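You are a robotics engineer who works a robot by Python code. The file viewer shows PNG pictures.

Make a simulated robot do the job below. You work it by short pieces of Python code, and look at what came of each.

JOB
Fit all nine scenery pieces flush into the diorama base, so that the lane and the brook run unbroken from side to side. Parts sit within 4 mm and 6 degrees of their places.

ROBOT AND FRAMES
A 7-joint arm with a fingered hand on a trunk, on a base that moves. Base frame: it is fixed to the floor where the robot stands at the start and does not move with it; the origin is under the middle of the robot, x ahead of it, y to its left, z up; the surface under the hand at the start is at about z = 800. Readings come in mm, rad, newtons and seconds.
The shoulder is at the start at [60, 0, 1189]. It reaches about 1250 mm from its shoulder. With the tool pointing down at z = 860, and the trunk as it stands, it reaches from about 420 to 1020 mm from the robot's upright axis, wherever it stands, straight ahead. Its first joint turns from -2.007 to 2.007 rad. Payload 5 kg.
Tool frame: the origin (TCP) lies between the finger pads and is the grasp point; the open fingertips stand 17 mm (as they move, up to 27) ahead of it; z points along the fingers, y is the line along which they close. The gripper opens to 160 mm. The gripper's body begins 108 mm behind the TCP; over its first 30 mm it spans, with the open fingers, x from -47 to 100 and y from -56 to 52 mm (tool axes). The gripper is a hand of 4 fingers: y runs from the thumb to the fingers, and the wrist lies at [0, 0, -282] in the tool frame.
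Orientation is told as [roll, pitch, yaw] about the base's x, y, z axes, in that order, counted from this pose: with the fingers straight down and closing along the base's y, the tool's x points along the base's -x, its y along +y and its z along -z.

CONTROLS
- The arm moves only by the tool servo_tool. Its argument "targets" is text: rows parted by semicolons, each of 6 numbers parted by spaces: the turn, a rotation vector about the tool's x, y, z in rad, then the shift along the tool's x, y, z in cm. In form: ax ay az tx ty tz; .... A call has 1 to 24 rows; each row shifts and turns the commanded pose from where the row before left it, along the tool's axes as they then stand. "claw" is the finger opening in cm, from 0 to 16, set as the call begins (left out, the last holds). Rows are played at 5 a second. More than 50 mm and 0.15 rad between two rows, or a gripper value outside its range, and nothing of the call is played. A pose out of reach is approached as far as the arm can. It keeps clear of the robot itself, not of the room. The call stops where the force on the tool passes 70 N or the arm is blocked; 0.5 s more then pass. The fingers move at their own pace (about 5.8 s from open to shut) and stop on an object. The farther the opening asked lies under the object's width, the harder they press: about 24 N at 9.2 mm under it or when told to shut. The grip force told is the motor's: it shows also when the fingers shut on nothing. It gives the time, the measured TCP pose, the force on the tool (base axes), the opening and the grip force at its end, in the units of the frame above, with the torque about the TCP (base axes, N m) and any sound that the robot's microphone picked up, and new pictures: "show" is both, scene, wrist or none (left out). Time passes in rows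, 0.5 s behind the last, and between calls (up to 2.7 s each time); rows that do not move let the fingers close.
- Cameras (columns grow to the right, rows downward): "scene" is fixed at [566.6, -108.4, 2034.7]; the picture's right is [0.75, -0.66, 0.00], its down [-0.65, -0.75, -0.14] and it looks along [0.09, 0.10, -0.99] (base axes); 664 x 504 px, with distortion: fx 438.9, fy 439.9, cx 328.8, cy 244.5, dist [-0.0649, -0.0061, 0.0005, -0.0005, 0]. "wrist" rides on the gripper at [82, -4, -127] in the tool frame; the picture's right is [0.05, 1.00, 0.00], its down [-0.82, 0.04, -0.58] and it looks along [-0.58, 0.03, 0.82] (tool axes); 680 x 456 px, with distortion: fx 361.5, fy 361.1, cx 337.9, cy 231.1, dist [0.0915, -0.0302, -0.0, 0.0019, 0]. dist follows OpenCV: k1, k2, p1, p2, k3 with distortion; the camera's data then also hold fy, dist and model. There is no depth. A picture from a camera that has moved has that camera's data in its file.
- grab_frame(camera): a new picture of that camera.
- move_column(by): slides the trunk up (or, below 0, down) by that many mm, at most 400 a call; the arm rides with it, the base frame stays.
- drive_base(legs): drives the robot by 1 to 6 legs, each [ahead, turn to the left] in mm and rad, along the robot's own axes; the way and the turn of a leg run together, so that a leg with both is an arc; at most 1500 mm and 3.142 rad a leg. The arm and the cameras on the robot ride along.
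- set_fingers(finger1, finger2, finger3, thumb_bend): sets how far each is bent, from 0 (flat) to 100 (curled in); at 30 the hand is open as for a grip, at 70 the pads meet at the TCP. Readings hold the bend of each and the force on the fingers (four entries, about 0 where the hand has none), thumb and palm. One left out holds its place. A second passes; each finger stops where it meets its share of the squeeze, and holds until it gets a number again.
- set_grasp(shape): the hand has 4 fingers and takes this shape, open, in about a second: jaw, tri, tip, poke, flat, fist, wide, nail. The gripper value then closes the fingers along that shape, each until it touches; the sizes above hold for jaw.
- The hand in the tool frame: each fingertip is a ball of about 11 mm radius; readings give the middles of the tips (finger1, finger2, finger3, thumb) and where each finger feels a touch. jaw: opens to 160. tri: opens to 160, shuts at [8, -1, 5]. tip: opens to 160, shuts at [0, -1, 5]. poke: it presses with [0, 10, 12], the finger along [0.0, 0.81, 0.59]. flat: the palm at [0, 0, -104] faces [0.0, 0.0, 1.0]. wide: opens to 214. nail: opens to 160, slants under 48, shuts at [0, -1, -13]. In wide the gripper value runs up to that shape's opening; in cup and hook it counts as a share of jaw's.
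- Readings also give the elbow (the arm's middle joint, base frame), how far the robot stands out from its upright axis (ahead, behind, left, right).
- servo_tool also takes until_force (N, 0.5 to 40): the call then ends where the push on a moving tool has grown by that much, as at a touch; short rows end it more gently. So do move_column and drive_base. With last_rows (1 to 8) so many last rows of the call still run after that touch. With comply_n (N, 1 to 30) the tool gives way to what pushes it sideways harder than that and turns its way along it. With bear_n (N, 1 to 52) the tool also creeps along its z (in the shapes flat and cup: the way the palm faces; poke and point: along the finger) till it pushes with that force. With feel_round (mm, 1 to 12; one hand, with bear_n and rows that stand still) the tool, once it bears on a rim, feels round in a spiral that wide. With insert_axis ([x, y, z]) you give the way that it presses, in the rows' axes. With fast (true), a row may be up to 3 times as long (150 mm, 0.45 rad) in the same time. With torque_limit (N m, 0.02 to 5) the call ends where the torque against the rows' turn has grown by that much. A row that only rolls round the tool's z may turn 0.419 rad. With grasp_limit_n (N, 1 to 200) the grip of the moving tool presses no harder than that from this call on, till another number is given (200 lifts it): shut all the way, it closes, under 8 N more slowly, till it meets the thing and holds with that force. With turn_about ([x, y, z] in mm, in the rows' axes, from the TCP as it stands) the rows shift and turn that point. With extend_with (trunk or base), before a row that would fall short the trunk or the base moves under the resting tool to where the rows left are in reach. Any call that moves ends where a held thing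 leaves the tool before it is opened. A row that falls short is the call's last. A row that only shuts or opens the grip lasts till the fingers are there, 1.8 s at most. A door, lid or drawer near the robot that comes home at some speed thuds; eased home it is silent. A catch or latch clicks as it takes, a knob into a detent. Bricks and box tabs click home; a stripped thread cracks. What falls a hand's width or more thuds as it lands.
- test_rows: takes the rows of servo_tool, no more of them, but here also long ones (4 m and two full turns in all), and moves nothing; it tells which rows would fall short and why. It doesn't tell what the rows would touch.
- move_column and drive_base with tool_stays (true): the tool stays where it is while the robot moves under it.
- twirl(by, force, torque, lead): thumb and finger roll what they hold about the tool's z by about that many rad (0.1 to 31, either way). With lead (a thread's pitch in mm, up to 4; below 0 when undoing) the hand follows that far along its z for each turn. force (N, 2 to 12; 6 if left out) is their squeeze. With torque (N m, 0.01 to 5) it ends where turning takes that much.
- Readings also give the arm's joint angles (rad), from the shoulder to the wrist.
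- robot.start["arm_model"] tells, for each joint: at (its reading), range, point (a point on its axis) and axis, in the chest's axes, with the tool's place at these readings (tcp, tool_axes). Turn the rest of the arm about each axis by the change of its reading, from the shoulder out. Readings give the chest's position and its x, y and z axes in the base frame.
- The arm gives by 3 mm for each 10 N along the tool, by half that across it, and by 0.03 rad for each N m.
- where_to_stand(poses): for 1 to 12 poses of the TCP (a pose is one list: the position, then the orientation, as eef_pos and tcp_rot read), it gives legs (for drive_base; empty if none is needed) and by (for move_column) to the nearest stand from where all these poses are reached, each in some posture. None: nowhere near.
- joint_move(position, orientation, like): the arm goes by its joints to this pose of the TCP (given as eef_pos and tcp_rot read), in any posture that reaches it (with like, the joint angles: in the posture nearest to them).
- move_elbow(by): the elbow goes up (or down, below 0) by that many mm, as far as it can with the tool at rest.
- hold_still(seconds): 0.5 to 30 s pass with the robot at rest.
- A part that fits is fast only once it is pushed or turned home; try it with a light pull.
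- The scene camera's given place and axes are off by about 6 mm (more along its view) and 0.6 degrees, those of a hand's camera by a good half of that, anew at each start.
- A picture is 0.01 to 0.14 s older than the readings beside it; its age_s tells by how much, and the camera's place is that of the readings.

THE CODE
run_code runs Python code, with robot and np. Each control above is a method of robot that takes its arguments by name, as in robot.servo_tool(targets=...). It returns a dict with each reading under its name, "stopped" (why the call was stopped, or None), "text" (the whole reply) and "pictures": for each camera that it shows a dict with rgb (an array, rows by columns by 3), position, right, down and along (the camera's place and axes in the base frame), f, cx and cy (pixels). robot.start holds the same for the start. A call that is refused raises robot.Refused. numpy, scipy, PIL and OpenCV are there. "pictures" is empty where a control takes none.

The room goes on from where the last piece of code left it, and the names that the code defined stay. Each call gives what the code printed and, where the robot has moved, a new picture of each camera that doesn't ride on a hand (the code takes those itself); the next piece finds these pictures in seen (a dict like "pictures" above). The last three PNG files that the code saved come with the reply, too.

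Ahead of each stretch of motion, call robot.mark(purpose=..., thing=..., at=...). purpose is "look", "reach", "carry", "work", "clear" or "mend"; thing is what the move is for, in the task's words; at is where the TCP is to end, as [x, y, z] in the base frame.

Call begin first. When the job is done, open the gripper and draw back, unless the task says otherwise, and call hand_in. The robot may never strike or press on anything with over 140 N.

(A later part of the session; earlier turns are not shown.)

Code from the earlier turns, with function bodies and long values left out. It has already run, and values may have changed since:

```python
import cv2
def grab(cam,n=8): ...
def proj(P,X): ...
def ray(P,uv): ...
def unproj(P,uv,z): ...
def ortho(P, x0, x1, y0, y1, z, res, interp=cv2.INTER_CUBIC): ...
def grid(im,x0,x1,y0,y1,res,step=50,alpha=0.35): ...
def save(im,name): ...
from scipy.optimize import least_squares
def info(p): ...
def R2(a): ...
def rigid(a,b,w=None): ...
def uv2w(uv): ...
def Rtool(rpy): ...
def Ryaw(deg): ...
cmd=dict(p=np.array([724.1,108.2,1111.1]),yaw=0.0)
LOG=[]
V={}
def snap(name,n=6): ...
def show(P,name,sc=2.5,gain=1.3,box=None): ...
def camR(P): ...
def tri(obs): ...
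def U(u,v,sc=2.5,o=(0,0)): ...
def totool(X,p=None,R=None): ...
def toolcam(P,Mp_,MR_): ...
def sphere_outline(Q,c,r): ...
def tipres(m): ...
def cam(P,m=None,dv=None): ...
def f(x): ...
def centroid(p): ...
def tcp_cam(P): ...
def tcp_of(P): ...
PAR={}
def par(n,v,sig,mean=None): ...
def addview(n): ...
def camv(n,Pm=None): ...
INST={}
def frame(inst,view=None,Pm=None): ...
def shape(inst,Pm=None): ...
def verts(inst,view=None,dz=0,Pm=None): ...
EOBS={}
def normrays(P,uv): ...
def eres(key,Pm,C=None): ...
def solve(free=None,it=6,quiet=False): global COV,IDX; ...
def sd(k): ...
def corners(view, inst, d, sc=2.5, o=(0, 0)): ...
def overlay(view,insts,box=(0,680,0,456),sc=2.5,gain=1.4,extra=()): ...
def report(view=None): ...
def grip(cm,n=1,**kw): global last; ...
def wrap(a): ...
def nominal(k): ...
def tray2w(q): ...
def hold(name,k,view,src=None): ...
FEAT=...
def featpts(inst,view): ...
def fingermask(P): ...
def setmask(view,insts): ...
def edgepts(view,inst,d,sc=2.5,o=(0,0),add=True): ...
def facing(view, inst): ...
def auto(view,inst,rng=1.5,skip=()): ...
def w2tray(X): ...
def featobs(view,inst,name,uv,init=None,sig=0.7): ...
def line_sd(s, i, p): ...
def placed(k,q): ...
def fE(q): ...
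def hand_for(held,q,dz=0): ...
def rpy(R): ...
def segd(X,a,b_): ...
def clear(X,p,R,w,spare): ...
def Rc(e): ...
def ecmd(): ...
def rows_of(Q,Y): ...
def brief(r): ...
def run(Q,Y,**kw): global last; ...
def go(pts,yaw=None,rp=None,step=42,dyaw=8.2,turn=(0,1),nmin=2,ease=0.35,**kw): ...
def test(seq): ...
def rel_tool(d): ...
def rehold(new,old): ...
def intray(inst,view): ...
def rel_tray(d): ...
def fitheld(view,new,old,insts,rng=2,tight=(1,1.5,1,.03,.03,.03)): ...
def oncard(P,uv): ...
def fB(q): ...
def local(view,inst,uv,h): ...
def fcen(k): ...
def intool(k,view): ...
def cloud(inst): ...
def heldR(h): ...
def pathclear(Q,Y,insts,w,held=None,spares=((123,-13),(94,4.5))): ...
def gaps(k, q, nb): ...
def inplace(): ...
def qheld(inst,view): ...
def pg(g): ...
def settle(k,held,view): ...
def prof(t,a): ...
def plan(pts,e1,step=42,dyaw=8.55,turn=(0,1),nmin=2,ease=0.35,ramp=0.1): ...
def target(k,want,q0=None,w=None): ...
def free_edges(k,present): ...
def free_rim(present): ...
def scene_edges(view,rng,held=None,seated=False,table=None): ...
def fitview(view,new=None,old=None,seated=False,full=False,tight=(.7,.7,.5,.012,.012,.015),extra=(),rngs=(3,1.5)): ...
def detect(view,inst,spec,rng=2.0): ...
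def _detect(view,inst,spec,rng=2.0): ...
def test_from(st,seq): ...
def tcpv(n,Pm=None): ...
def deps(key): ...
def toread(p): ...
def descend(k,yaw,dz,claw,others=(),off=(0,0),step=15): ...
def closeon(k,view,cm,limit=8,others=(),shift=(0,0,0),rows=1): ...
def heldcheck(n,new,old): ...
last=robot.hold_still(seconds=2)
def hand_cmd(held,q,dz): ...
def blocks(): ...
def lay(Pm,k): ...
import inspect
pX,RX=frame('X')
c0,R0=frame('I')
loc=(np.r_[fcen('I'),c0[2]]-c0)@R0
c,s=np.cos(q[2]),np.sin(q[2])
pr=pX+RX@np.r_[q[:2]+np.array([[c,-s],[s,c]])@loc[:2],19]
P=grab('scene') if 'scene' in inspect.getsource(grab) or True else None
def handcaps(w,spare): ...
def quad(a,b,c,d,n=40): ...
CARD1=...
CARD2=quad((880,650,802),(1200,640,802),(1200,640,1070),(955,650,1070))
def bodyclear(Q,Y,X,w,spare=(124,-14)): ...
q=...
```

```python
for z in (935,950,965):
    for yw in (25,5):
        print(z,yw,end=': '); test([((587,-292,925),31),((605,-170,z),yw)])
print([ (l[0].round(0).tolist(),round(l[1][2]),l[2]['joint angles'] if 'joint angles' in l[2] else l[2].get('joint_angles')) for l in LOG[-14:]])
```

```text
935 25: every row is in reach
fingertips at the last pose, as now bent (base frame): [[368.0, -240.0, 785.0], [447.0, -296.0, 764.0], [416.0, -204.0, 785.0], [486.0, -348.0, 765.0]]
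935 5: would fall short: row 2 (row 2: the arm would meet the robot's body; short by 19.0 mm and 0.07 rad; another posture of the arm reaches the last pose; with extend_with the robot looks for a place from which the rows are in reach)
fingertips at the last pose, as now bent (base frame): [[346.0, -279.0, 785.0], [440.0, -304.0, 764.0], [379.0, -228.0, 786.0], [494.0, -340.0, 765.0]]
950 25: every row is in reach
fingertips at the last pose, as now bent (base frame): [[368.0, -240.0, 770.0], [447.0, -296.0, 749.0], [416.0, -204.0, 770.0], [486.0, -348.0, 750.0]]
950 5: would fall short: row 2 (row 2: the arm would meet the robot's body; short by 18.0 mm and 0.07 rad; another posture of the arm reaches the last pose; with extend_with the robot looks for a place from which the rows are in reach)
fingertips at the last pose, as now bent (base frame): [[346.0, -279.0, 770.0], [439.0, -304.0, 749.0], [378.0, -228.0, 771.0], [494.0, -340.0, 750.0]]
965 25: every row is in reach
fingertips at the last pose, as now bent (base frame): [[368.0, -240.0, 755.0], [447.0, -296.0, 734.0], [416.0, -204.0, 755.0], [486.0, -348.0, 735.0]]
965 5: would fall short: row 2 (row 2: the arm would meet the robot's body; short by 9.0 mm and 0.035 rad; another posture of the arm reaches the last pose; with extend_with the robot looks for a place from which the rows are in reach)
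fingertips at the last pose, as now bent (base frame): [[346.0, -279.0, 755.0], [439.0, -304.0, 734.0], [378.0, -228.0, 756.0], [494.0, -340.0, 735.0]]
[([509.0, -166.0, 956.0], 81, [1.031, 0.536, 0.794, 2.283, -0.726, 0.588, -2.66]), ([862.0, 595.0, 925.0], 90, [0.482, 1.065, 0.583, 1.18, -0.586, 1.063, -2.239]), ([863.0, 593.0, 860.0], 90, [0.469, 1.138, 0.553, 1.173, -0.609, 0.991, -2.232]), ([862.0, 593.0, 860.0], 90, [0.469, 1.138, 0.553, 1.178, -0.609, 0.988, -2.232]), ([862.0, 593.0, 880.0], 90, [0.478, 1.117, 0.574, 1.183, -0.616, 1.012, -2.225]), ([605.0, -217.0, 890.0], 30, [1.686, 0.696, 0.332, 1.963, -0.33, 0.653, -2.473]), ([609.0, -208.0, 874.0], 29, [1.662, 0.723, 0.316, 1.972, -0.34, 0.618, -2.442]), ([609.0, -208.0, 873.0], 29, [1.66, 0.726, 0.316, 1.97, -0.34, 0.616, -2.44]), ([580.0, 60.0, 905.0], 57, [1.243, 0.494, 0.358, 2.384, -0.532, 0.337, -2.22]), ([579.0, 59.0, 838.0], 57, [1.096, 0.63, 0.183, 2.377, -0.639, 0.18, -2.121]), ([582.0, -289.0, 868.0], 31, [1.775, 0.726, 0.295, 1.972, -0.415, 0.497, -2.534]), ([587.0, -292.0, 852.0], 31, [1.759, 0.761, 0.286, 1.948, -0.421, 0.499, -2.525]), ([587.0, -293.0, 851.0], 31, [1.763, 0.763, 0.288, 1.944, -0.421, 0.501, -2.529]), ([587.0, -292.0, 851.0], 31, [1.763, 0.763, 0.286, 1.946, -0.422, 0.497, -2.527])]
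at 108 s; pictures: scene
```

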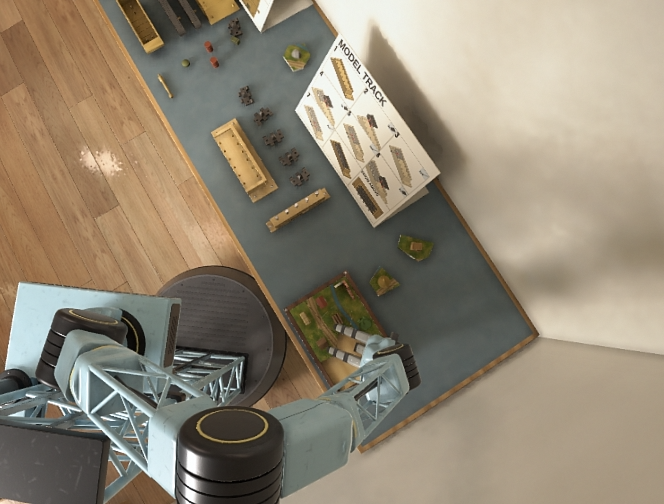

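```python
R0=np.diag([-1.,1,-1])
import types
def used_globals():
    names=set()
    def walk(co):
        names.update(co.co_names)
        for c_ in co.co_consts:
            if isinstance(c_,types.CodeType): walk(c_)
    G_=globals()
    for n_,f_ in list(G_.items()):
        if isinstance(f_,types.FunctionType) and f_.__globals__ is G_: walk(f_.__code__)
    return sorted(n_ for n_ in names if n_ in G_ and not isinstance(G_[n_],(types.FunctionType,types.ModuleType,type)))
print(used_globals())
print(np.abs(Rc(ecmd())-tcpv('A_r')[1]).max())
test([((587,-292,925),31),((605,-170,965),5)])
def yawscan(k,dz,ws,oth,yaws):
    pX_,RX_=frame('X'); pk_=pX_+RX_@np.r_[nominal(k)[:2],dz]; print(k,pk_.round(1),'turn',round(-9.08-np.degrees(PAR['p:'+k][2]),1))
    for yw_ in yaws:
        print(yw_,[min((float(d),n,i) for i in oth for sp in sps for w in ws for n,d in clear(cloud(i),pk_,Rc([0,0,yw_]),w,sp).items()) for sps in (((123,-13),(110,-3),(94,4.5)),((123,-13),),('jaw',))])
OTH=['At','Ht','Ft','Gt','Et','Bt','X']
yawscan('I',19,(24,38),OTH,range(-250,60,10))
yawscan('C',20,(26,44),OTH+['It'],range(-270,60,15))
yawscan('D',22,(22,36),OTH+['It','Ct'],range(-279,60,15))
```

```text
['COV', 'CUR', 'EOBS', 'EXTRA', 'FEAT', 'IDX', 'INST', 'LOG', 'MOUNT', 'MP0', 'MR', 'N', 'OLDV', 'ONTABLE', 'PAR', 'POBS', 'PRI', 'R0', 'RUIN', 'RUINH', 'T', 'TA', 'TO', 'V', 'W0', 'cmd', 'last', 'lr', 'nrm', 'robot', 'tipobs', 'topo', 'x']
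0.002142254234426177
every row is in reach
fingertips at the last pose, as now bent (base frame): [[565.0, -48.0, 979.0], [603.0, -138.0, 959.0], [625.0, -42.0, 980.0], [608.0, -202.0, 962.0]]
I [ 540.6 -231.   842.8] turn -43.2
-250 [(-6.1, 'th', 'Ht'), (-6.1, 'th', 'Ht'), (-6.1, 'th', 'Ht')]
-240 [(-4.6, 'th', 'Ht'), (-4.6, 'th', 'Ht'), (-4.6, 'th', 'Ht')]
-230 [(-0.7, 'th', 'Ht'), (-0.7, 'th', 'Ht'), (-0.7, 'th', 'Ht')]
-220 [(5.7, 'th', 'Ht'), (5.7, 'th', 'Ht'), (5.7, 'th', 'Ht')]
-210 [(13.3, 'th', 'Ht'), (13.3, 'th', 'Ht'), (13.1, 'f1', 'At')]
-200 [(12.8, 'th', 'Ft'), (12.8, 'th', 'Ft'), (6.4, 'f1', 'At')]
-190 [(12.5, 'th', 'Ft'), (12.5, 'th', 'Ft'), (-1.2, 'f1', 'At')]
-180 [(3.1, 'f1', 'At'), (14.0, 'th', 'Ft'), (-6.9, 'f1', 'At')]
-170 [(-7.5, 'f1', 'At'), (12.8, 'f2', 'At'), (-6.6, 'f1', 'At')]
-160 [(-10.2, 'f1', 'At'), (6.1, 'f2', 'At'), (-2.1, 'f1', 'At')]
-150 [(-4.8, 'f1', 'At'), (1.8, 'f2', 'At'), (1.8, 'f2', 'At')]
-140 [(0.5, 'f2', 'At'), (0.5, 'f2', 'At'), (0.5, 'f2', 'At')]
-130 [(-7.8, 'f3', 'At'), (3.2, 'f2', 'At'), (1.7, 'f1', 'Ht')]
-120 [(-11.0, 'f3', 'At'), (8.2, 'th', 'Gt'), (-5.8, 'f1', 'Ht')]
-110 [(-3.4, 'f3', 'At'), (14.2, 'th', 'Gt'), (-12.2, 'f1', 'Ht')]
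-100 [(-10.8, 'f1', 'Ht'), (6.8, 'f2', 'Ht'), (-11.9, 'f1', 'Ht')]
-90 [(-11.2, 'f1', 'Ht'), (-1.2, 'f2', 'Ht'), (-11.3, 'f1', 'Ht')]
-80 [(-11.5, 'f1', 'Ht'), (-6.9, 'f2', 'Ht'), (-6.9, 'f2', 'Ht')]
-70 [(-8.7, 'f2', 'Ht'), (-8.7, 'f2', 'Ht'), (-8.7, 'f2', 'Ht')]
-60 [(-10.9, 'f3', 'Ht'), (-6.8, 'f2', 'Ht'), (-6.8, 'f2', 'Ht')]
-50 [(-8.6, 'f3', 'Ht'), (-2.0, 'f2', 'Ht'), (-12.3, 'f3', 'Ht')]
-40 [(-10.6, 'f3', 'Ht'), (6.4, 'f2', 'Ht'), (-11.2, 'f3', 'Ht')]
-30 [(-9.1, 'f1', 'Ft'), (-2.8, 'f1', 'Et'), (-10.7, 'f3', 'Ht')]
-20 [(-9.6, 'f1', 'Et'), (-9.6, 'f1', 'Et'), (-6.4, 'f3', 'Ht')]
-10 [(-0.5, 'f3', 'Ft'), (1.1, 'f1', 'Et'), (0.7, 'f3', 'Ht')]
0 [(-11.4, 'f3', 'Ft'), (-7.9, 'f3', 'Et'), (-4.6, 'f1', 'Gt')]
10 [(-10.6, 'f3', 'Ft'), (-9.6, 'f3', 'Et'), (-10.4, 'f1', 'Gt')]
20 [(-11.1, 'f1', 'Gt'), (6.3, 'f3', 'Et'), (-4.3, 'f1', 'Gt')]
30 [(-5.8, 'f1', 'Gt'), (1.3, 'f3', 'Bt'), (1.6, 'f2', 'Gt')]
40 [(-1.9, 'f2', 'Gt'), (-1.9, 'f2', 'Gt'), (-1.9, 'f2', 'Gt')]
50 [(-4.2, 'f3', 'Gt'), (0.2, 'f2', 'Gt'), (0.2, 'f2', 'Gt')]
C [ 516.7 -295.6  843.8] turn -106.6
-270 [(-1.2, 'th', 'At'), (-1.2, 'th', 'At'), (-1.2, 'th', 'At')]
-255 [(0.4, 'th', 'At'), (0.4, 'th', 'At'), (0.4, 'th', 'At')]
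-240 [(7.6, 'th', 'At'), (7.6, 'th', 'At'), (7.6, 'th', 'At')]
-225 [(9.2, 'th', 'It'), (9.2, 'th', 'It'), (9.2, 'th', 'It')]
-210 [(3.1, 'th', 'It'), (3.1, 'th', 'It'), (3.1, 'th', 'It')]
-195 [(2.3, 'th', 'It'), (2.3, 'th', 'It'), (2.3, 'th', 'It')]
-180 [(7.2, 'th', 'It'), (7.2, 'th', 'It'), (7.2, 'th', 'It')]
-165 [(15.0, 'th', 'It'), (15.0, 'th', 'It'), (13.2, 'f1', 'At')]
-150 [(24.7, 'th', 'It'), (24.7, 'th', 'It'), (5.5, 'f1', 'At')]
-135 [(17.3, 'f1', 'At'), (25.1, 'f2', 'At'), (-4.8, 'f1', 'At')]
-120 [(1.3, 'f1', 'At'), (12.4, 'f2', 'At'), (-10.8, 'f1', 'At')]
-105 [(-6.1, 'f1', 'At'), (0.1, 'f2', 'At'), (-9.0, 'f1', 'At')]
-90 [(-7.1, 'f2', 'At'), (-7.1, 'f2', 'At'), (-7.1, 'f2', 'At')]
-75 [(-4.0, 'f3', 'At'), (-3.7, 'f2', 'At'), (-3.7, 'f2', 'At')]
-60 [(-11.2, 'f1', 'Ht'), (-11.2, 'f1', 'Ht'), (-10.3, 'f3', 'At')]
-45 [(-2.5, 'f3', 'Ht'), (-2.5, 'f3', 'Ht'), (-10.5, 'f3', 'At')]
-30 [(-9.5, 'f3', 'Ht'), (-9.5, 'f3', 'Ht'), (-0.7, 'f2', 'It')]
-15 [(-2.4, 'f2', 'It'), (-2.4, 'f2', 'It'), (-2.4, 'f2', 'It')]
0 [(-11.0, 'f1', 'Gt'), (-11.0, 'f1', 'Gt'), (-4.9, 'f3', 'It')]
15 [(-3.0, 'f3', 'Gt'), (-3.0, 'f3', 'Gt'), (-7.9, 'f3', 'It')]
30 [(-11.2, 'f3', 'Gt'), (-11.1, 'f3', 'Gt'), (-3.0, 'f3', 'It')]
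45 [(10.2, 'f3', 'Gt'), (12.5, 'f3', 'Gt'), (6.6, 'f3', 'It')]
D [ 467.3 -266.4  845.8] turn 136.6
-279 [(-1.1, 'th', 'Ct'), (-1.1, 'th', 'Ct'), (-1.1, 'th', 'Ct')]
-264 [(6.7, 'th', 'Ct'), (6.7, 'th', 'Ct'), (6.7, 'th', 'Ct')]
-249 [(15.3, 'th', 'Ct'), (15.3, 'th', 'Ct'), (15.3, 'th', 'Ct')]
-234 [(18.4, 'th', 'It'), (18.4, 'th', 'It'), (18.4, 'f1', 'Ct')]
-219 [(23.4, 'th', 'It'), (23.4, 'th', 'It'), (9.7, 'f1', 'Ct')]
-204 [(27.1, 'th', 'Gt'), (27.1, 'th', 'Gt'), (1.6, 'f1', 'Ct')]
-189 [(25.8, 'f2', 'Ct'), (25.8, 'f2', 'Ct'), (-4.2, 'f1', 'Ct')]
-174 [(18.6, 'f2', 'Ct'), (18.6, 'f2', 'Ct'), (-10.7, 'f1', 'Ct')]
-159 [(8.9, 'f2', 'Ct'), (8.9, 'f2', 'Ct'), (-12.1, 'f1', 'Ct')]
-144 [(0.1, 'f2', 'Ct'), (0.1, 'f2', 'Ct'), (-11.2, 'f1', 'Ct')]
-129 [(-7.5, 'f2', 'Ct'), (-7.5, 'f2', 'Ct'), (-7.5, 'f2', 'Ct')]
-114 [(-10.2, 'f1', 'At'), (-10.2, 'f1', 'At'), (-8.4, 'f2', 'Ct')]
-99 [(-2.7, 'f3', 'At'), (-2.7, 'f3', 'At'), (-9.7, 'f3', 'Ct')]
-84 [(-11.1, 'f1', 'It'), (-10.6, 'f3', 'At'), (-11.8, 'f3', 'Ct')]
-69 [(-1.1, 'f1', 'It'), (7.7, 'f1', 'Ht'), (-10.6, 'f3', 'Ct')]
-54 [(-6.9, 'f3', 'It'), (-3.2, 'f3', 'Ht'), (-5.0, 'f3', 'Ct')]
-39 [(-11.1, 'f1', 'Gt'), (3.5, 'f1', 'Gt'), (0.5, 'f3', 'Ct')]
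-24 [(-11.2, 'f1', 'Gt'), (1.7, 'f1', 'Gt'), (5.2, 'f3', 'It')]
-9 [(-4.2, 'f3', 'Gt'), (2.8, 'f3', 'Gt'), (12.3, 'f3', 'It')]
6 [(-11.1, 'f3', 'Gt'), (1.8, 'f3', 'Gt'), (16.3, 'f3', 'Gt')]
21 [(1.8, 'f3', 'Gt'), (7.8, 'th', 'Ct'), (7.8, 'th', 'Ct')]
36 [(-0.1, 'th', 'Ct'), (-0.1, 'th', 'Ct'), (-0.1, 'th', 'Ct')]
51 [(-4.5, 'th', 'Ct'), (-4.5, 'th', 'Ct'), (-4.5, 'th', 'Ct')]
at 108 s; pictures: scene
```

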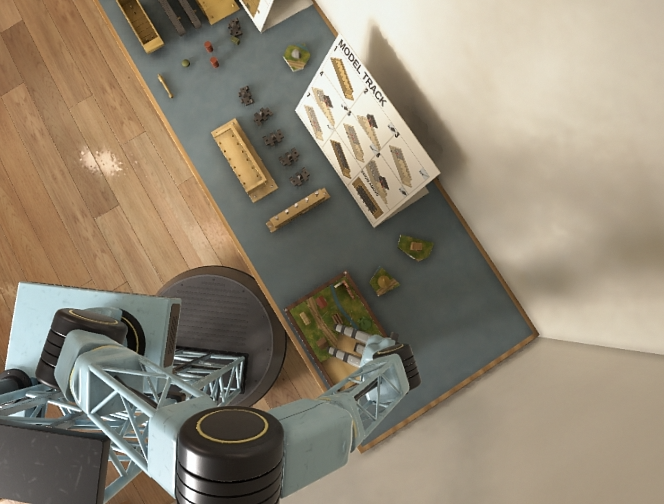

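```python
test([((587,-292,935),31),((605,-170,965),8),((670,150,975),-50),((760,480,960),-110),((955,545,905),-155),((983,517,830),-155),((983,517,830),-175),((760,480,960),-175),((620,0,965),-190),((530,-245,940),-200),((540,-231,843),-200),((540,-231,843),-218)])
Q1,Y1=plan([(587,-292,905),(588,-288,960),(603,-170,965)],(0,0,8),step=36,turn=(.4,1),ease=.3)
pathclear(Q1,Y1,OTH,42)
sv=dict(p=cmd['p'].copy(),yaw=cmd['yaw'],rp=cmd['rp'].copy())
cmd.update(p=Q1[-1].copy(),yaw=8.,rp=np.zeros(2))
Q2,Y2=plan([(640,130,975),(720,540,975),(950,538,905)],(0,0,-152),step=49.5,turn=(0,1),ease=.2)
cmd.update(sv)
print(len(Q2)-1,bodyclear(Q2,Y2,CARD1,50),bodyclear(Q2,Y2,CARD2,50)); print(np.c_[Q2,Y2[:,2]].round(0))
Q3=np.linspace(Q2[-1],(983,517,829),6); Y3=np.linspace(Y2[-1],(0,0,-155),6); print(bodyclear(Q3,Y3,CARD1,50),bodyclear(Q3,Y3,CARD2,50))
```

```text
every row is in reach
fingertips at the last pose, as now bent (base frame): [[488.0, -347.0, 858.0], [521.0, -256.0, 838.0], [440.0, -311.0, 859.0], [561.0, -205.0, 840.0]]
rows 9 {'At': (4.4, 'f2', 0.0), 'Ht': (7.9, 'f3', 0.0), 'Ft': (7.5, 'f3', 0.0), 'Gt': (2.7, 'f1', 0.0), 'Et': (53.7, 'f3', 0.0), 'Bt': (67.6, 'f3', 0.0), 'X': (73.1, 'f3', 0.0)}
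23 (37.7, 'f3', 19.6) (0.0, 'body', 20.1)
[[ 603. -170.  965.    8.]
 [ 604. -165.  965.    6.]
 [ 606. -149.  966.    1.]
 [ 609. -123.  967.   -6.]
 [ 614.  -86.  968.  -14.]
 [ 620.  -40.  969.  -22.]
 [ 626.    8.  970.  -29.]
 [ 633.   56.  971.  -37.]
 [ 640.  104.  972.  -45.]
 [ 648.  152.  973.  -53.]
 [ 656.  200.  974.  -60.]
 [ 664.  247.  975.  -68.]
 [ 672.  295.  975.  -76.]
 [ 682.  343.  975.  -84.]
 [ 695.  389.  974.  -91.]
 [ 717.  433.  970.  -99.]
 [ 746.  470.  963. -107.]
 [ 784.  499.  953. -115.]
 [ 826.  520.  942. -122.]
 [ 870.  531.  929. -130.]
 [ 905.  536.  919. -138.]
 [ 930.  538.  911. -145.]
 [ 945.  538.  907. -150.]
 [ 950.  538.  905. -152.]]
(43.7, 'f3', 0.0) (4.3, 'body', 0.0)
at 108 s; pictures: scene
```

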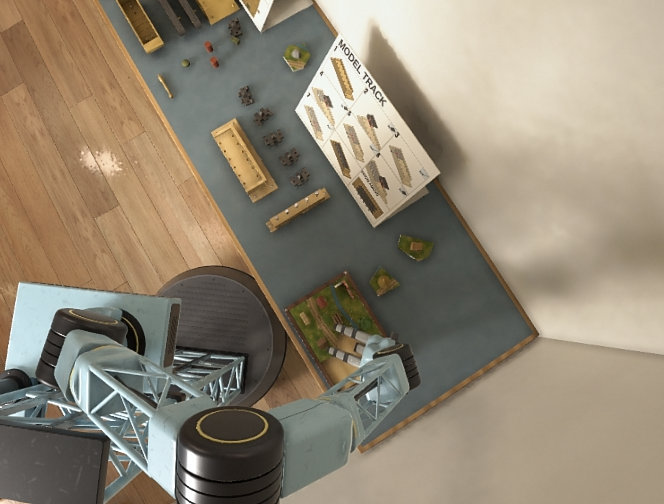

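```python
Ps=grab('scene')
def onplane(P_,u_,v_,z_):
    f_=lambda xy:proj(P_,np.array([[xy[0],xy[1],z_]]))[0]-[u_,v_]
    return least_squares(f_,[900,300.]).x.round(1)
print('card2 base',onplane(Ps,261,33,801),onplane(Ps,313,4,801),onplane(Ps,239,0,801))
print('card1',onplane(Ps,294,109,801),onplane(Ps,376,227,801),onplane(Ps,427,190,801),onplane(Ps,338,35,1067),onplane(Ps,440,175,1067))
print('I in scene',onplane(Ps,296,56,810))
a_,b_2,c_=onplane(Ps,261,33,801),onplane(Ps,313,4,801),onplane(Ps,239,0,801); u_=(b_2-a_)/np.linalg.norm(b_2-a_); v_=(c_-a_)/np.linalg.norm(c_-a_)
top_=a_+u_*200
CARD2=np.vstack([quad((*a_,801),(*b_2,801),(*b_2,1200),(*top_,1200)),quad((*a_,801),(*(a_+300*v_),801),(*(top_+300*v_),1200),(*top_,1200))])
CARD1=np.vstack([quad((809,-31,802),(869,389,802),(1014,368,1067),(954,-52,1067)),quad((869,389,802),(1030,366,802),(1030,366,1067),(1014,368,1067)),quad((809,-31,802),(970,-54,802),(970,-54,1067),(954,-52,1067))])
cmd.update(p=Q1[-1].copy(),yaw=8.,rp=np.zeros(2))
Q2,Y2=plan([(640,130,975),(730,515,975),(965,516,895)],(0,0,-157),step=49.5,turn=(0,.95),ease=.2)
cmd.update(sv)
print(len(Q2)-1,bodyclear(Q2,Y2,CARD1,50),bodyclear(Q2,Y2,CARD2,50))
for yw in (-140,-155,-175):
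    Q3=np.linspace(Q2[-1],(983,517,829),6); Y3=np.linspace(Y2[-1],(0,0,yw),6); print(yw,bodyclear(Q3,Y3,CARD1,50),bodyclear(Q3,Y3,CARD2,50))
show(Ps,'a.png',5,1.0,(200,460,0,240))
```

```text
card2 base [955.6 654.6] [1142.9  624.9] [978.  791.8]
card1 [868.9 394.5] [813.2 -31.3] [997.9 -48.2] [1008.3  362.1] [951.7 -55.1]
I in scene [982.8 518. ]
23 (2.2, 'f3', 19.6) (26.7, 'body', 23.0)
-140 (5.8, 'f3', 0.0) (9.2, 'body', 5.0)
-155 (5.8, 'f3', 0.0) (20.4, 'body', 5.0)
-175 (2.9, 'f3', 3.6) (26.7, 'body', 0.0)
at 108 s; pictures: a.png
```

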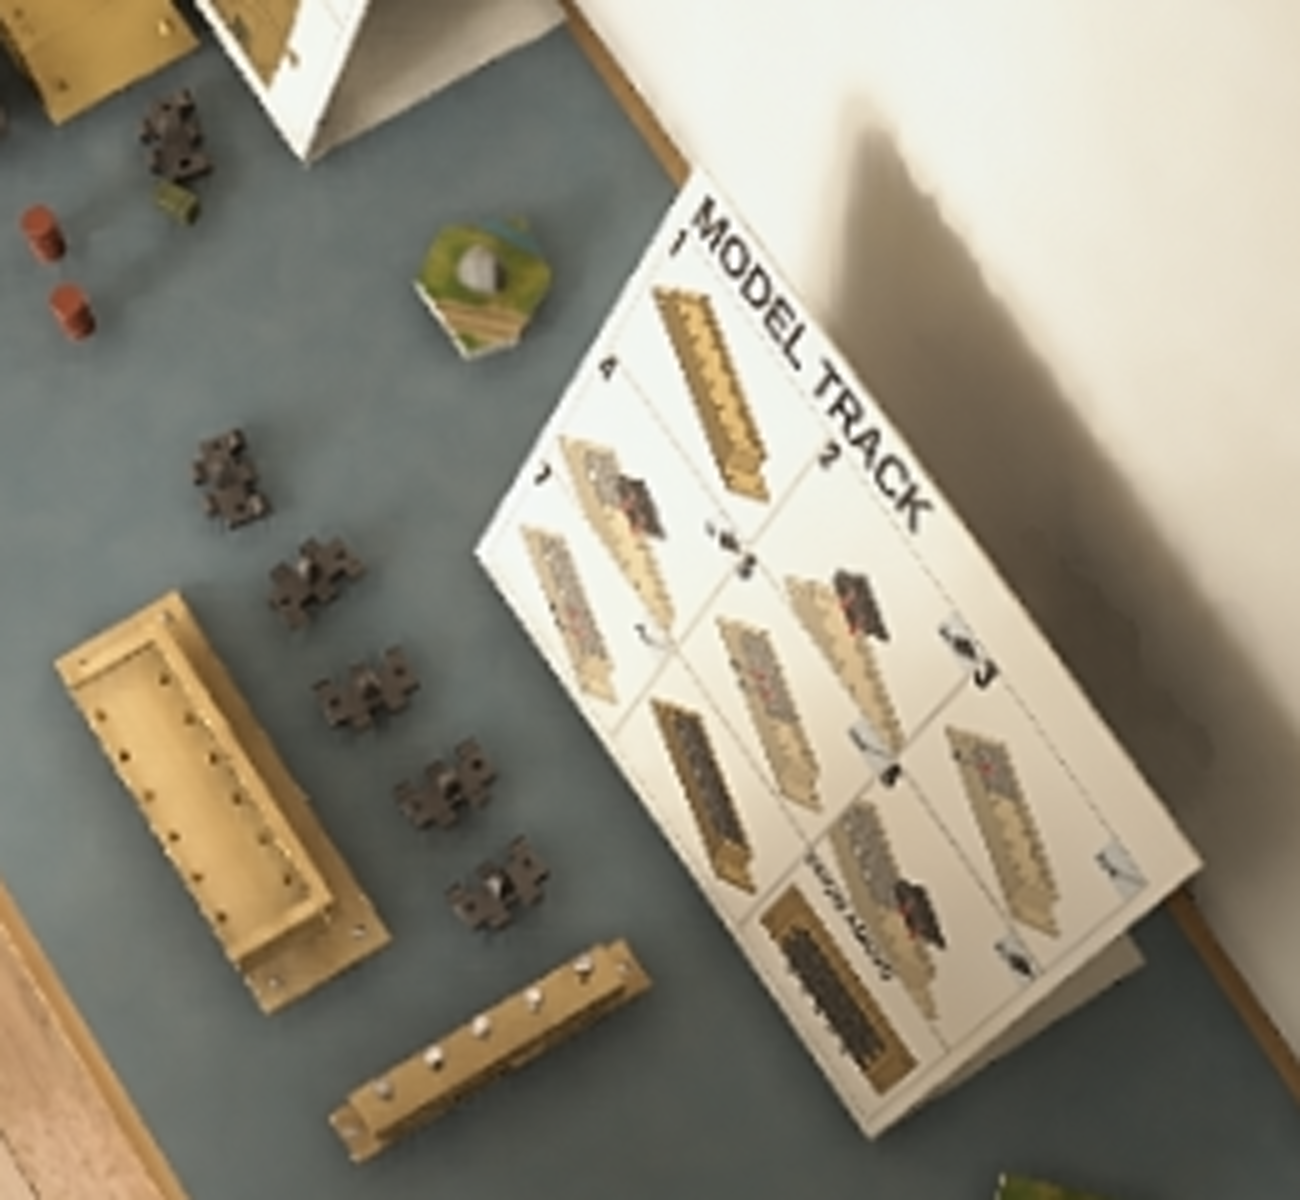

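```python
cmd.update(p=Q1[-1].copy(),yaw=8.,rp=np.zeros(2))
Q2,Y2=plan([(640,130,975),(720,535,975),(900,548,915),(968,522,892)],(0,0,-155),step=49.5,turn=(0,1),ease=.2)
cmd.update(sv)
print(len(Q2)-1,bodyclear(Q2,Y2,CARD1,50),bodyclear(Q2,Y2,CARD2,50))
print(cmd)
r=run(Q1,Y1)
snap('over5'); ins=fitview('over5'); save(overlay('over5',ins,sc=2,gain=1.2),'a.png')
```

```text
24 (13.6, 'f3', 24.0) (19.0, 'body', 23.5)
{'p': array([ 586.7015779 , -292.26274924,  851.17557041]), 'yaw': 30.821008915581167, 'rp': array([0.4, 0. ])}
t 110.6 stop None pos [601.9, -167.3, 964.7] rot [-0.23, 0.11, 7.85] | cmd [603.0, -170.0, 965.0] [0.0, 0.0, 8.0] | F [-0.3, 0.3, -0.4] T [-0.06, 0.02, 0.0] w 42.4 ff 0.0 bend [2.0, 60.0, 1.0, 59.0] [0.0, 0.1, 0.0, 0.0, 0.1, 0.0]
('over5', 'Ft') 5:-0.36(37)
('over5', 'out') 0:-0.05(151) 1:0.58(73) 3:-0.27(156)
('over5', 'C') 0:-0.15(18) 1:-0.14(16) 2:-0.06(24) 3:-0.56(24)
('over5', 'D') 0:0.24(17) 1:0.01(13) 2:-0.40(9) 3:0.29(35) 4:0.38(11)
tcp-cmd in tray axes [ 0.64  3.   -0.79] [-0.35  0.05 -0.28]
at 111 s; pictures: scene, a.png
```

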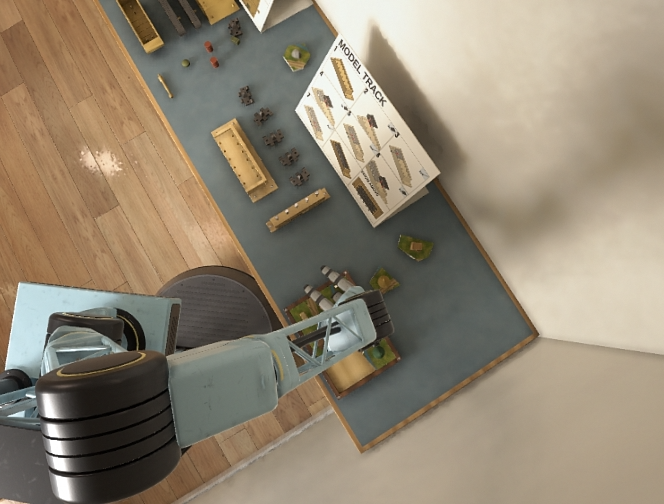

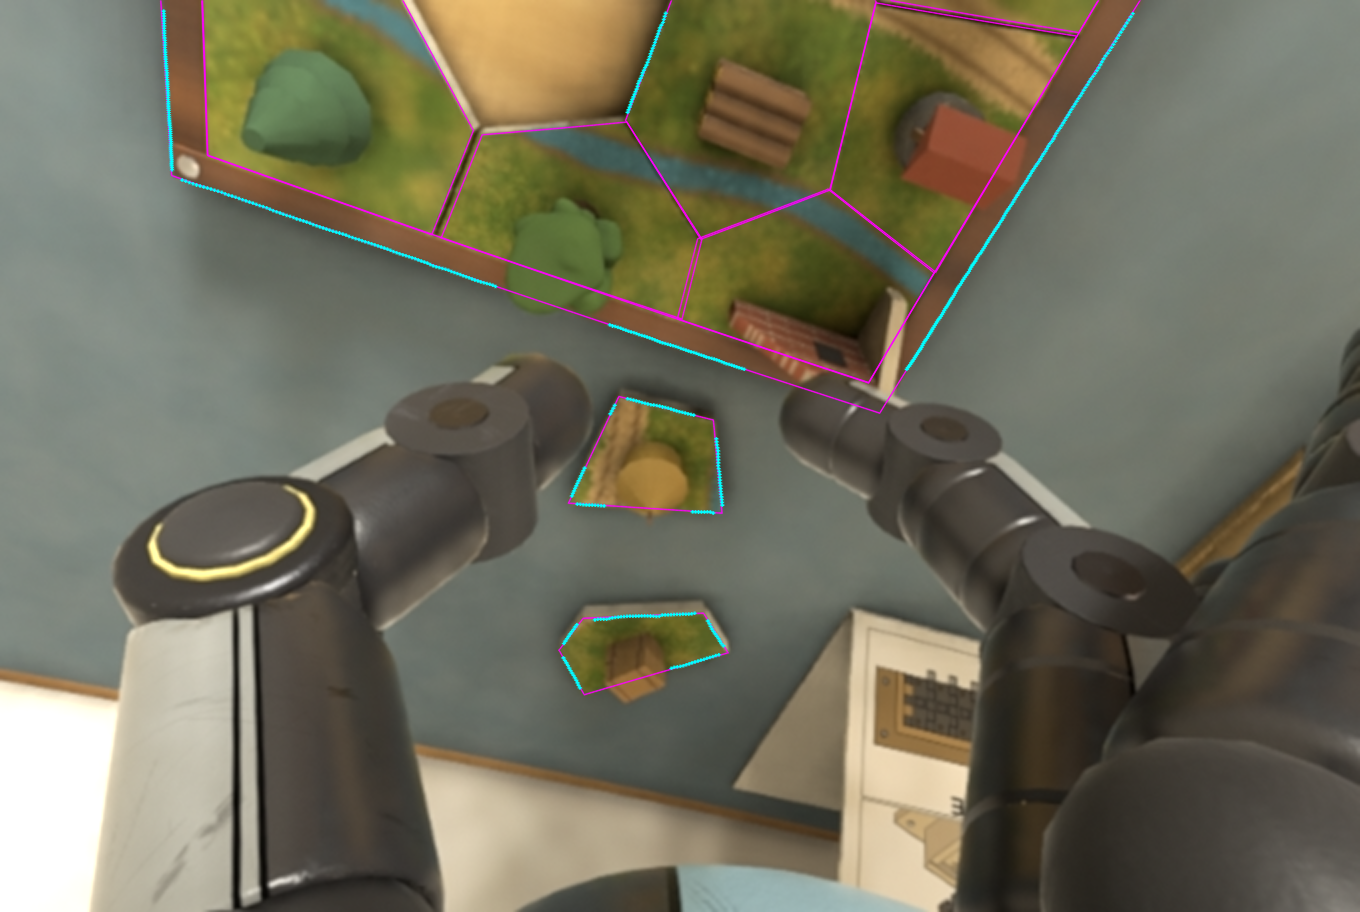

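```python
robot.mark(purpose='reach',thing='scenery piece with the rock',at=[983,517,830])
print(robot.test_rows(targets='; '.join(rows_of(Q2,Y2)))['text'])
r=run(Q2,Y2,claw=5.0)
snap('I_h'); addview('I_h'); save(overlay('I_h',['I'],sc=2,gain=1.2),'a.png'); show(V['I_h'],'b.png',5,1.2,(200,480,0,220))
```

```text
every row is in reach
fingertips at the last pose, as now bent (base frame): [[1049.0, 422.0, 906.0], [983.0, 493.0, 885.0], [994.0, 397.0, 905.0], [956.0, 552.0, 887.0]]
t 115.9 stop None pos [969.8, 520.5, 892.2] rot [0.0, -0.23, -154.87] | cmd [968.0, 522.0, 892.0] [0.0, 0.0, -155.0] | F [-0.7, 1.1, 0.1] T [0.02, 0.02, -0.02] w 51.0 ff 0.0 bend [2.0, 58.0, 1.0, 57.0] [0.0, 0.1, 0.0, 0.1, 0.0, 0.1]
at 116 s; pictures: scene, a.png, b.png
```

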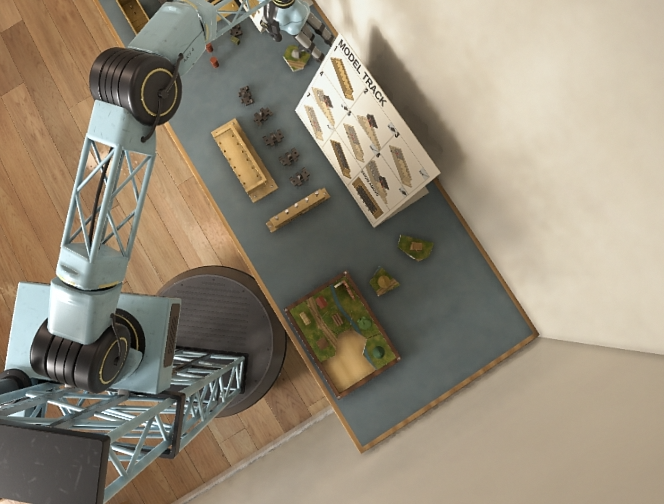

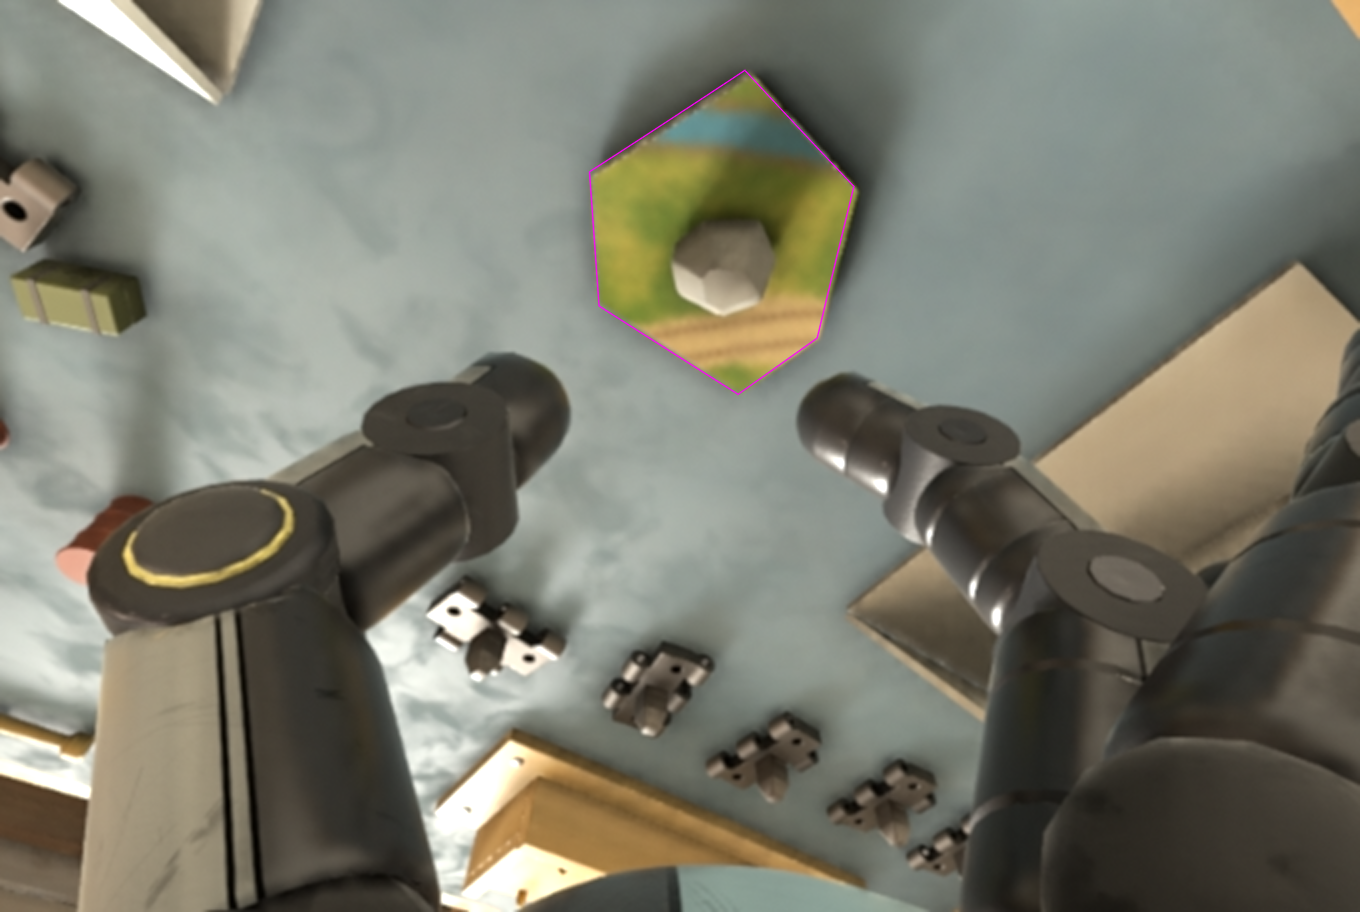

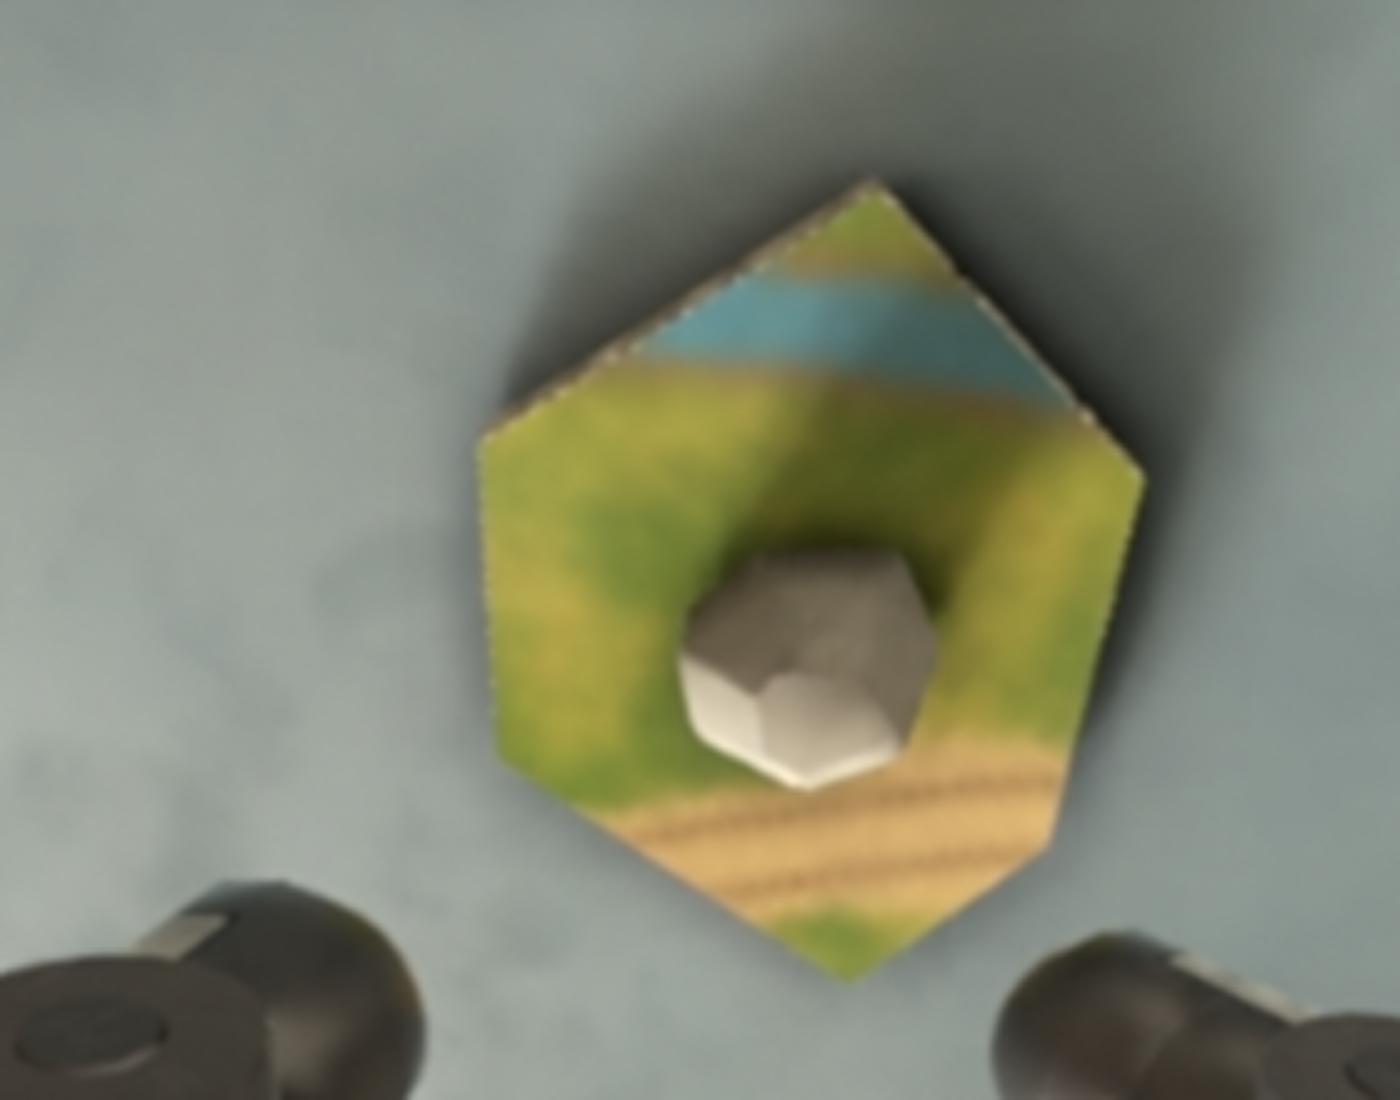

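```python
setmask('I_h',['I'])
for g_ in (3,2,1.5):
    auto('I_h','I',g_); solve(['v:I_h','p:I','s:I'] if 's:I' in PAR else ['v:I_h','p:I'],quiet=True)
solve(it=2); report(['I_h']); print([k for k in PAR if k.endswith(':I')],fcen('I'),intool('I','I_h')); info(shape('I'))
save(overlay('I_h',['I'],(260,460,20,220),6,1.1),'a.png')
Pk=grab('wrist',16); V['I_h']['rgb']=Pk['rgb']
def enh(P_,box,sc,f,lo=None,hi=None,sharp=1.0):
    im=P_['rgb'][box[2]:box[3],box[0]:box[1]].astype(np.float32)
    im=im+sharp*(im-cv2.GaussianBlur(im,(0,0),2.5))
    lo=np.percentile(im,1) if lo is None else lo; hi=np.percentile(im,99) if hi is None else hi
    im=cv2.resize(im,None,fx=sc,fy=sc,interpolation=cv2.INTER_CUBIC); save(np.clip((im-lo)/(hi-lo)*255,0,255).astype(np.uint8),f)
enh(Pk,(322,402,95,170),15,'b.png',30,190)
```

```text
cost 669.1 mount [ 3.5993 -1.395  -4.732   0.0063 -0.0046  0.0021] zt [810.] th [8.4] zb [823.8]
('I_h', 'I') 0:0.05(25) 1:-0.06(47) 2:-0.03(28) 3:0.13(51) 4:-0.13(40) 5:0.28(27)
['s:I', 'p:I', 'q:I'] [983.62166495 516.80814684] [11.16 10.7  81.65]
at 116 s; pictures: a.png, b.png
```

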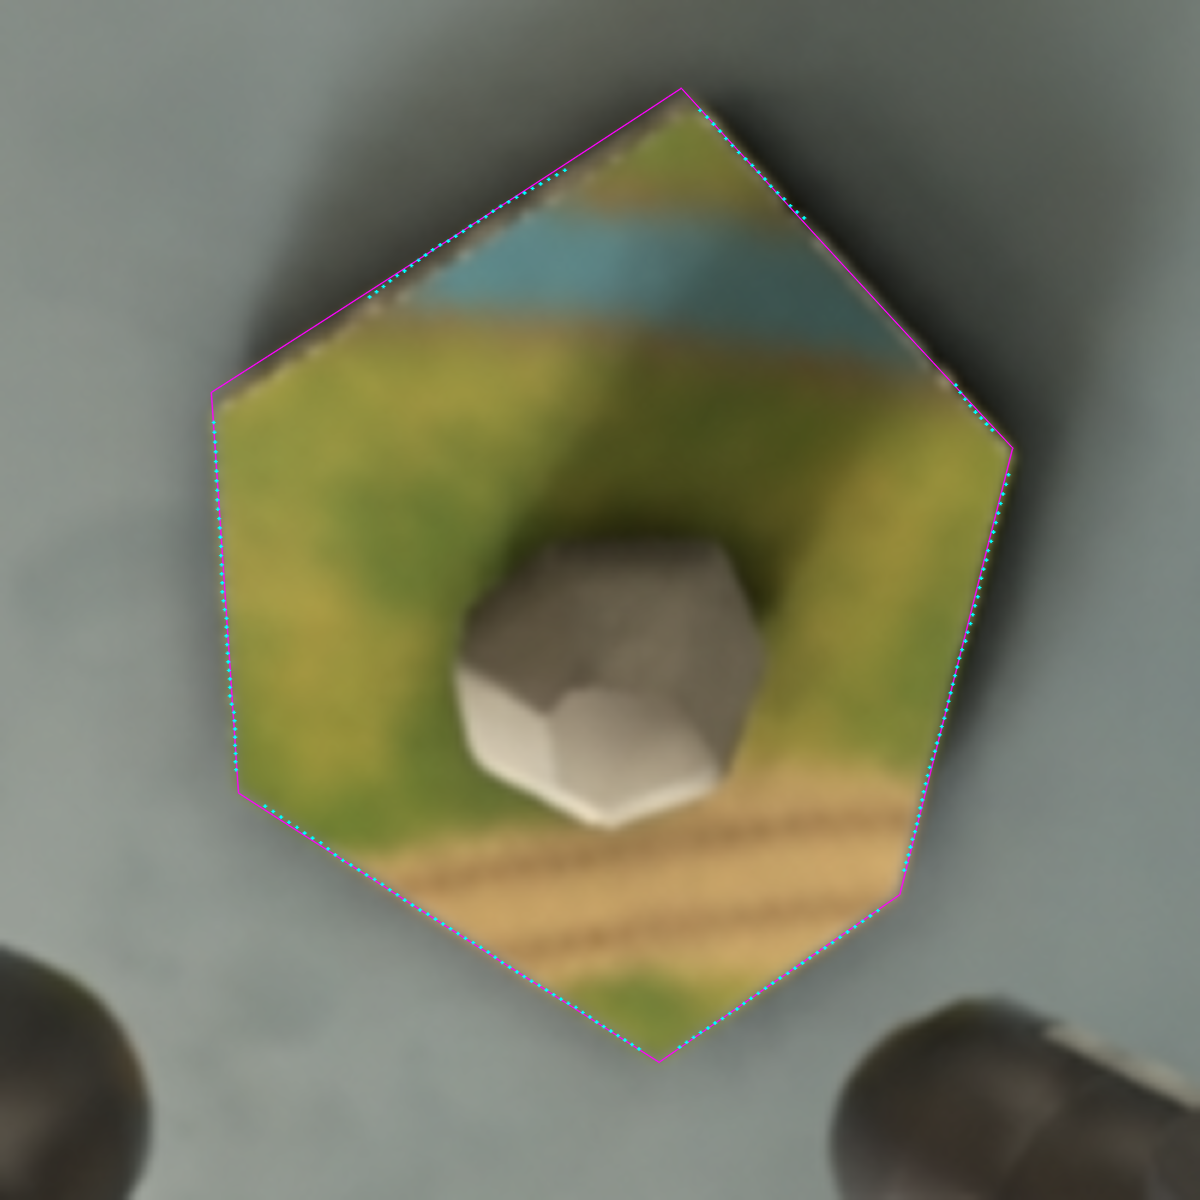

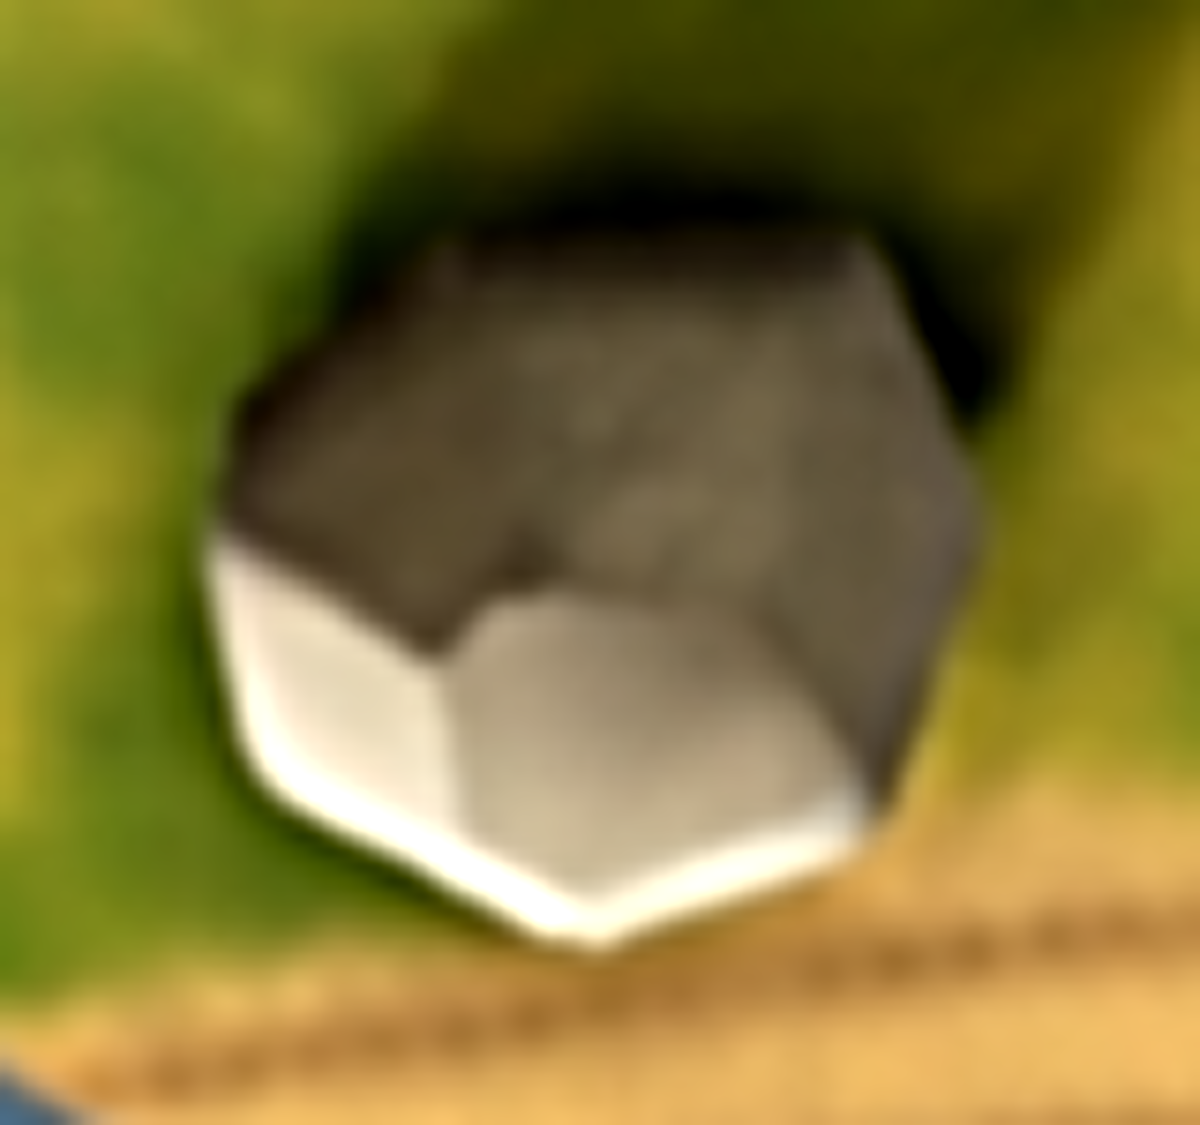

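```python
print({k:(v.shape if hasattr(v,'shape') else v) for k,v in EOBS[('I_h','I')].items()})
cI=toread([*fcen('I'),PAR['zt'][0]+22])
r=go([(cI[0],cI[1],cmd['p'][2]-22),(cI[0],cI[1],cI[2]+18),cI],-155,step=15,ease=0.42)
snap('I_l',16); addview('I_l')
save(overlay('I_l',['I'],(200,480,50,300),4,1.1),'a.png'); enh(V['I_l'],(290,400,140,240),11,'b.png',30,190)
```

```text
{'uv': (218, 2), 'd': (218, 3), 'e': (218,), 'low': (218,), 'w': (218,)}
t 117.9 stop None pos [985.7, 514.0, 829.2] rot [-0.06, -0.11, -155.33] | cmd [984.1, 515.8, 832.2] [0.0, 0.0, -155.0] | F [0.3, -0.4, -0.5] T [0.0, -0.02, -0.03] w 51.0 ff 0.2 bend [2.0, 58.0, 1.0, 57.0] [0.0, 0.0, 0.0, 0.1, 0.0, 0.1]
at 118 s; pictures: scene, a.png, b.png
```

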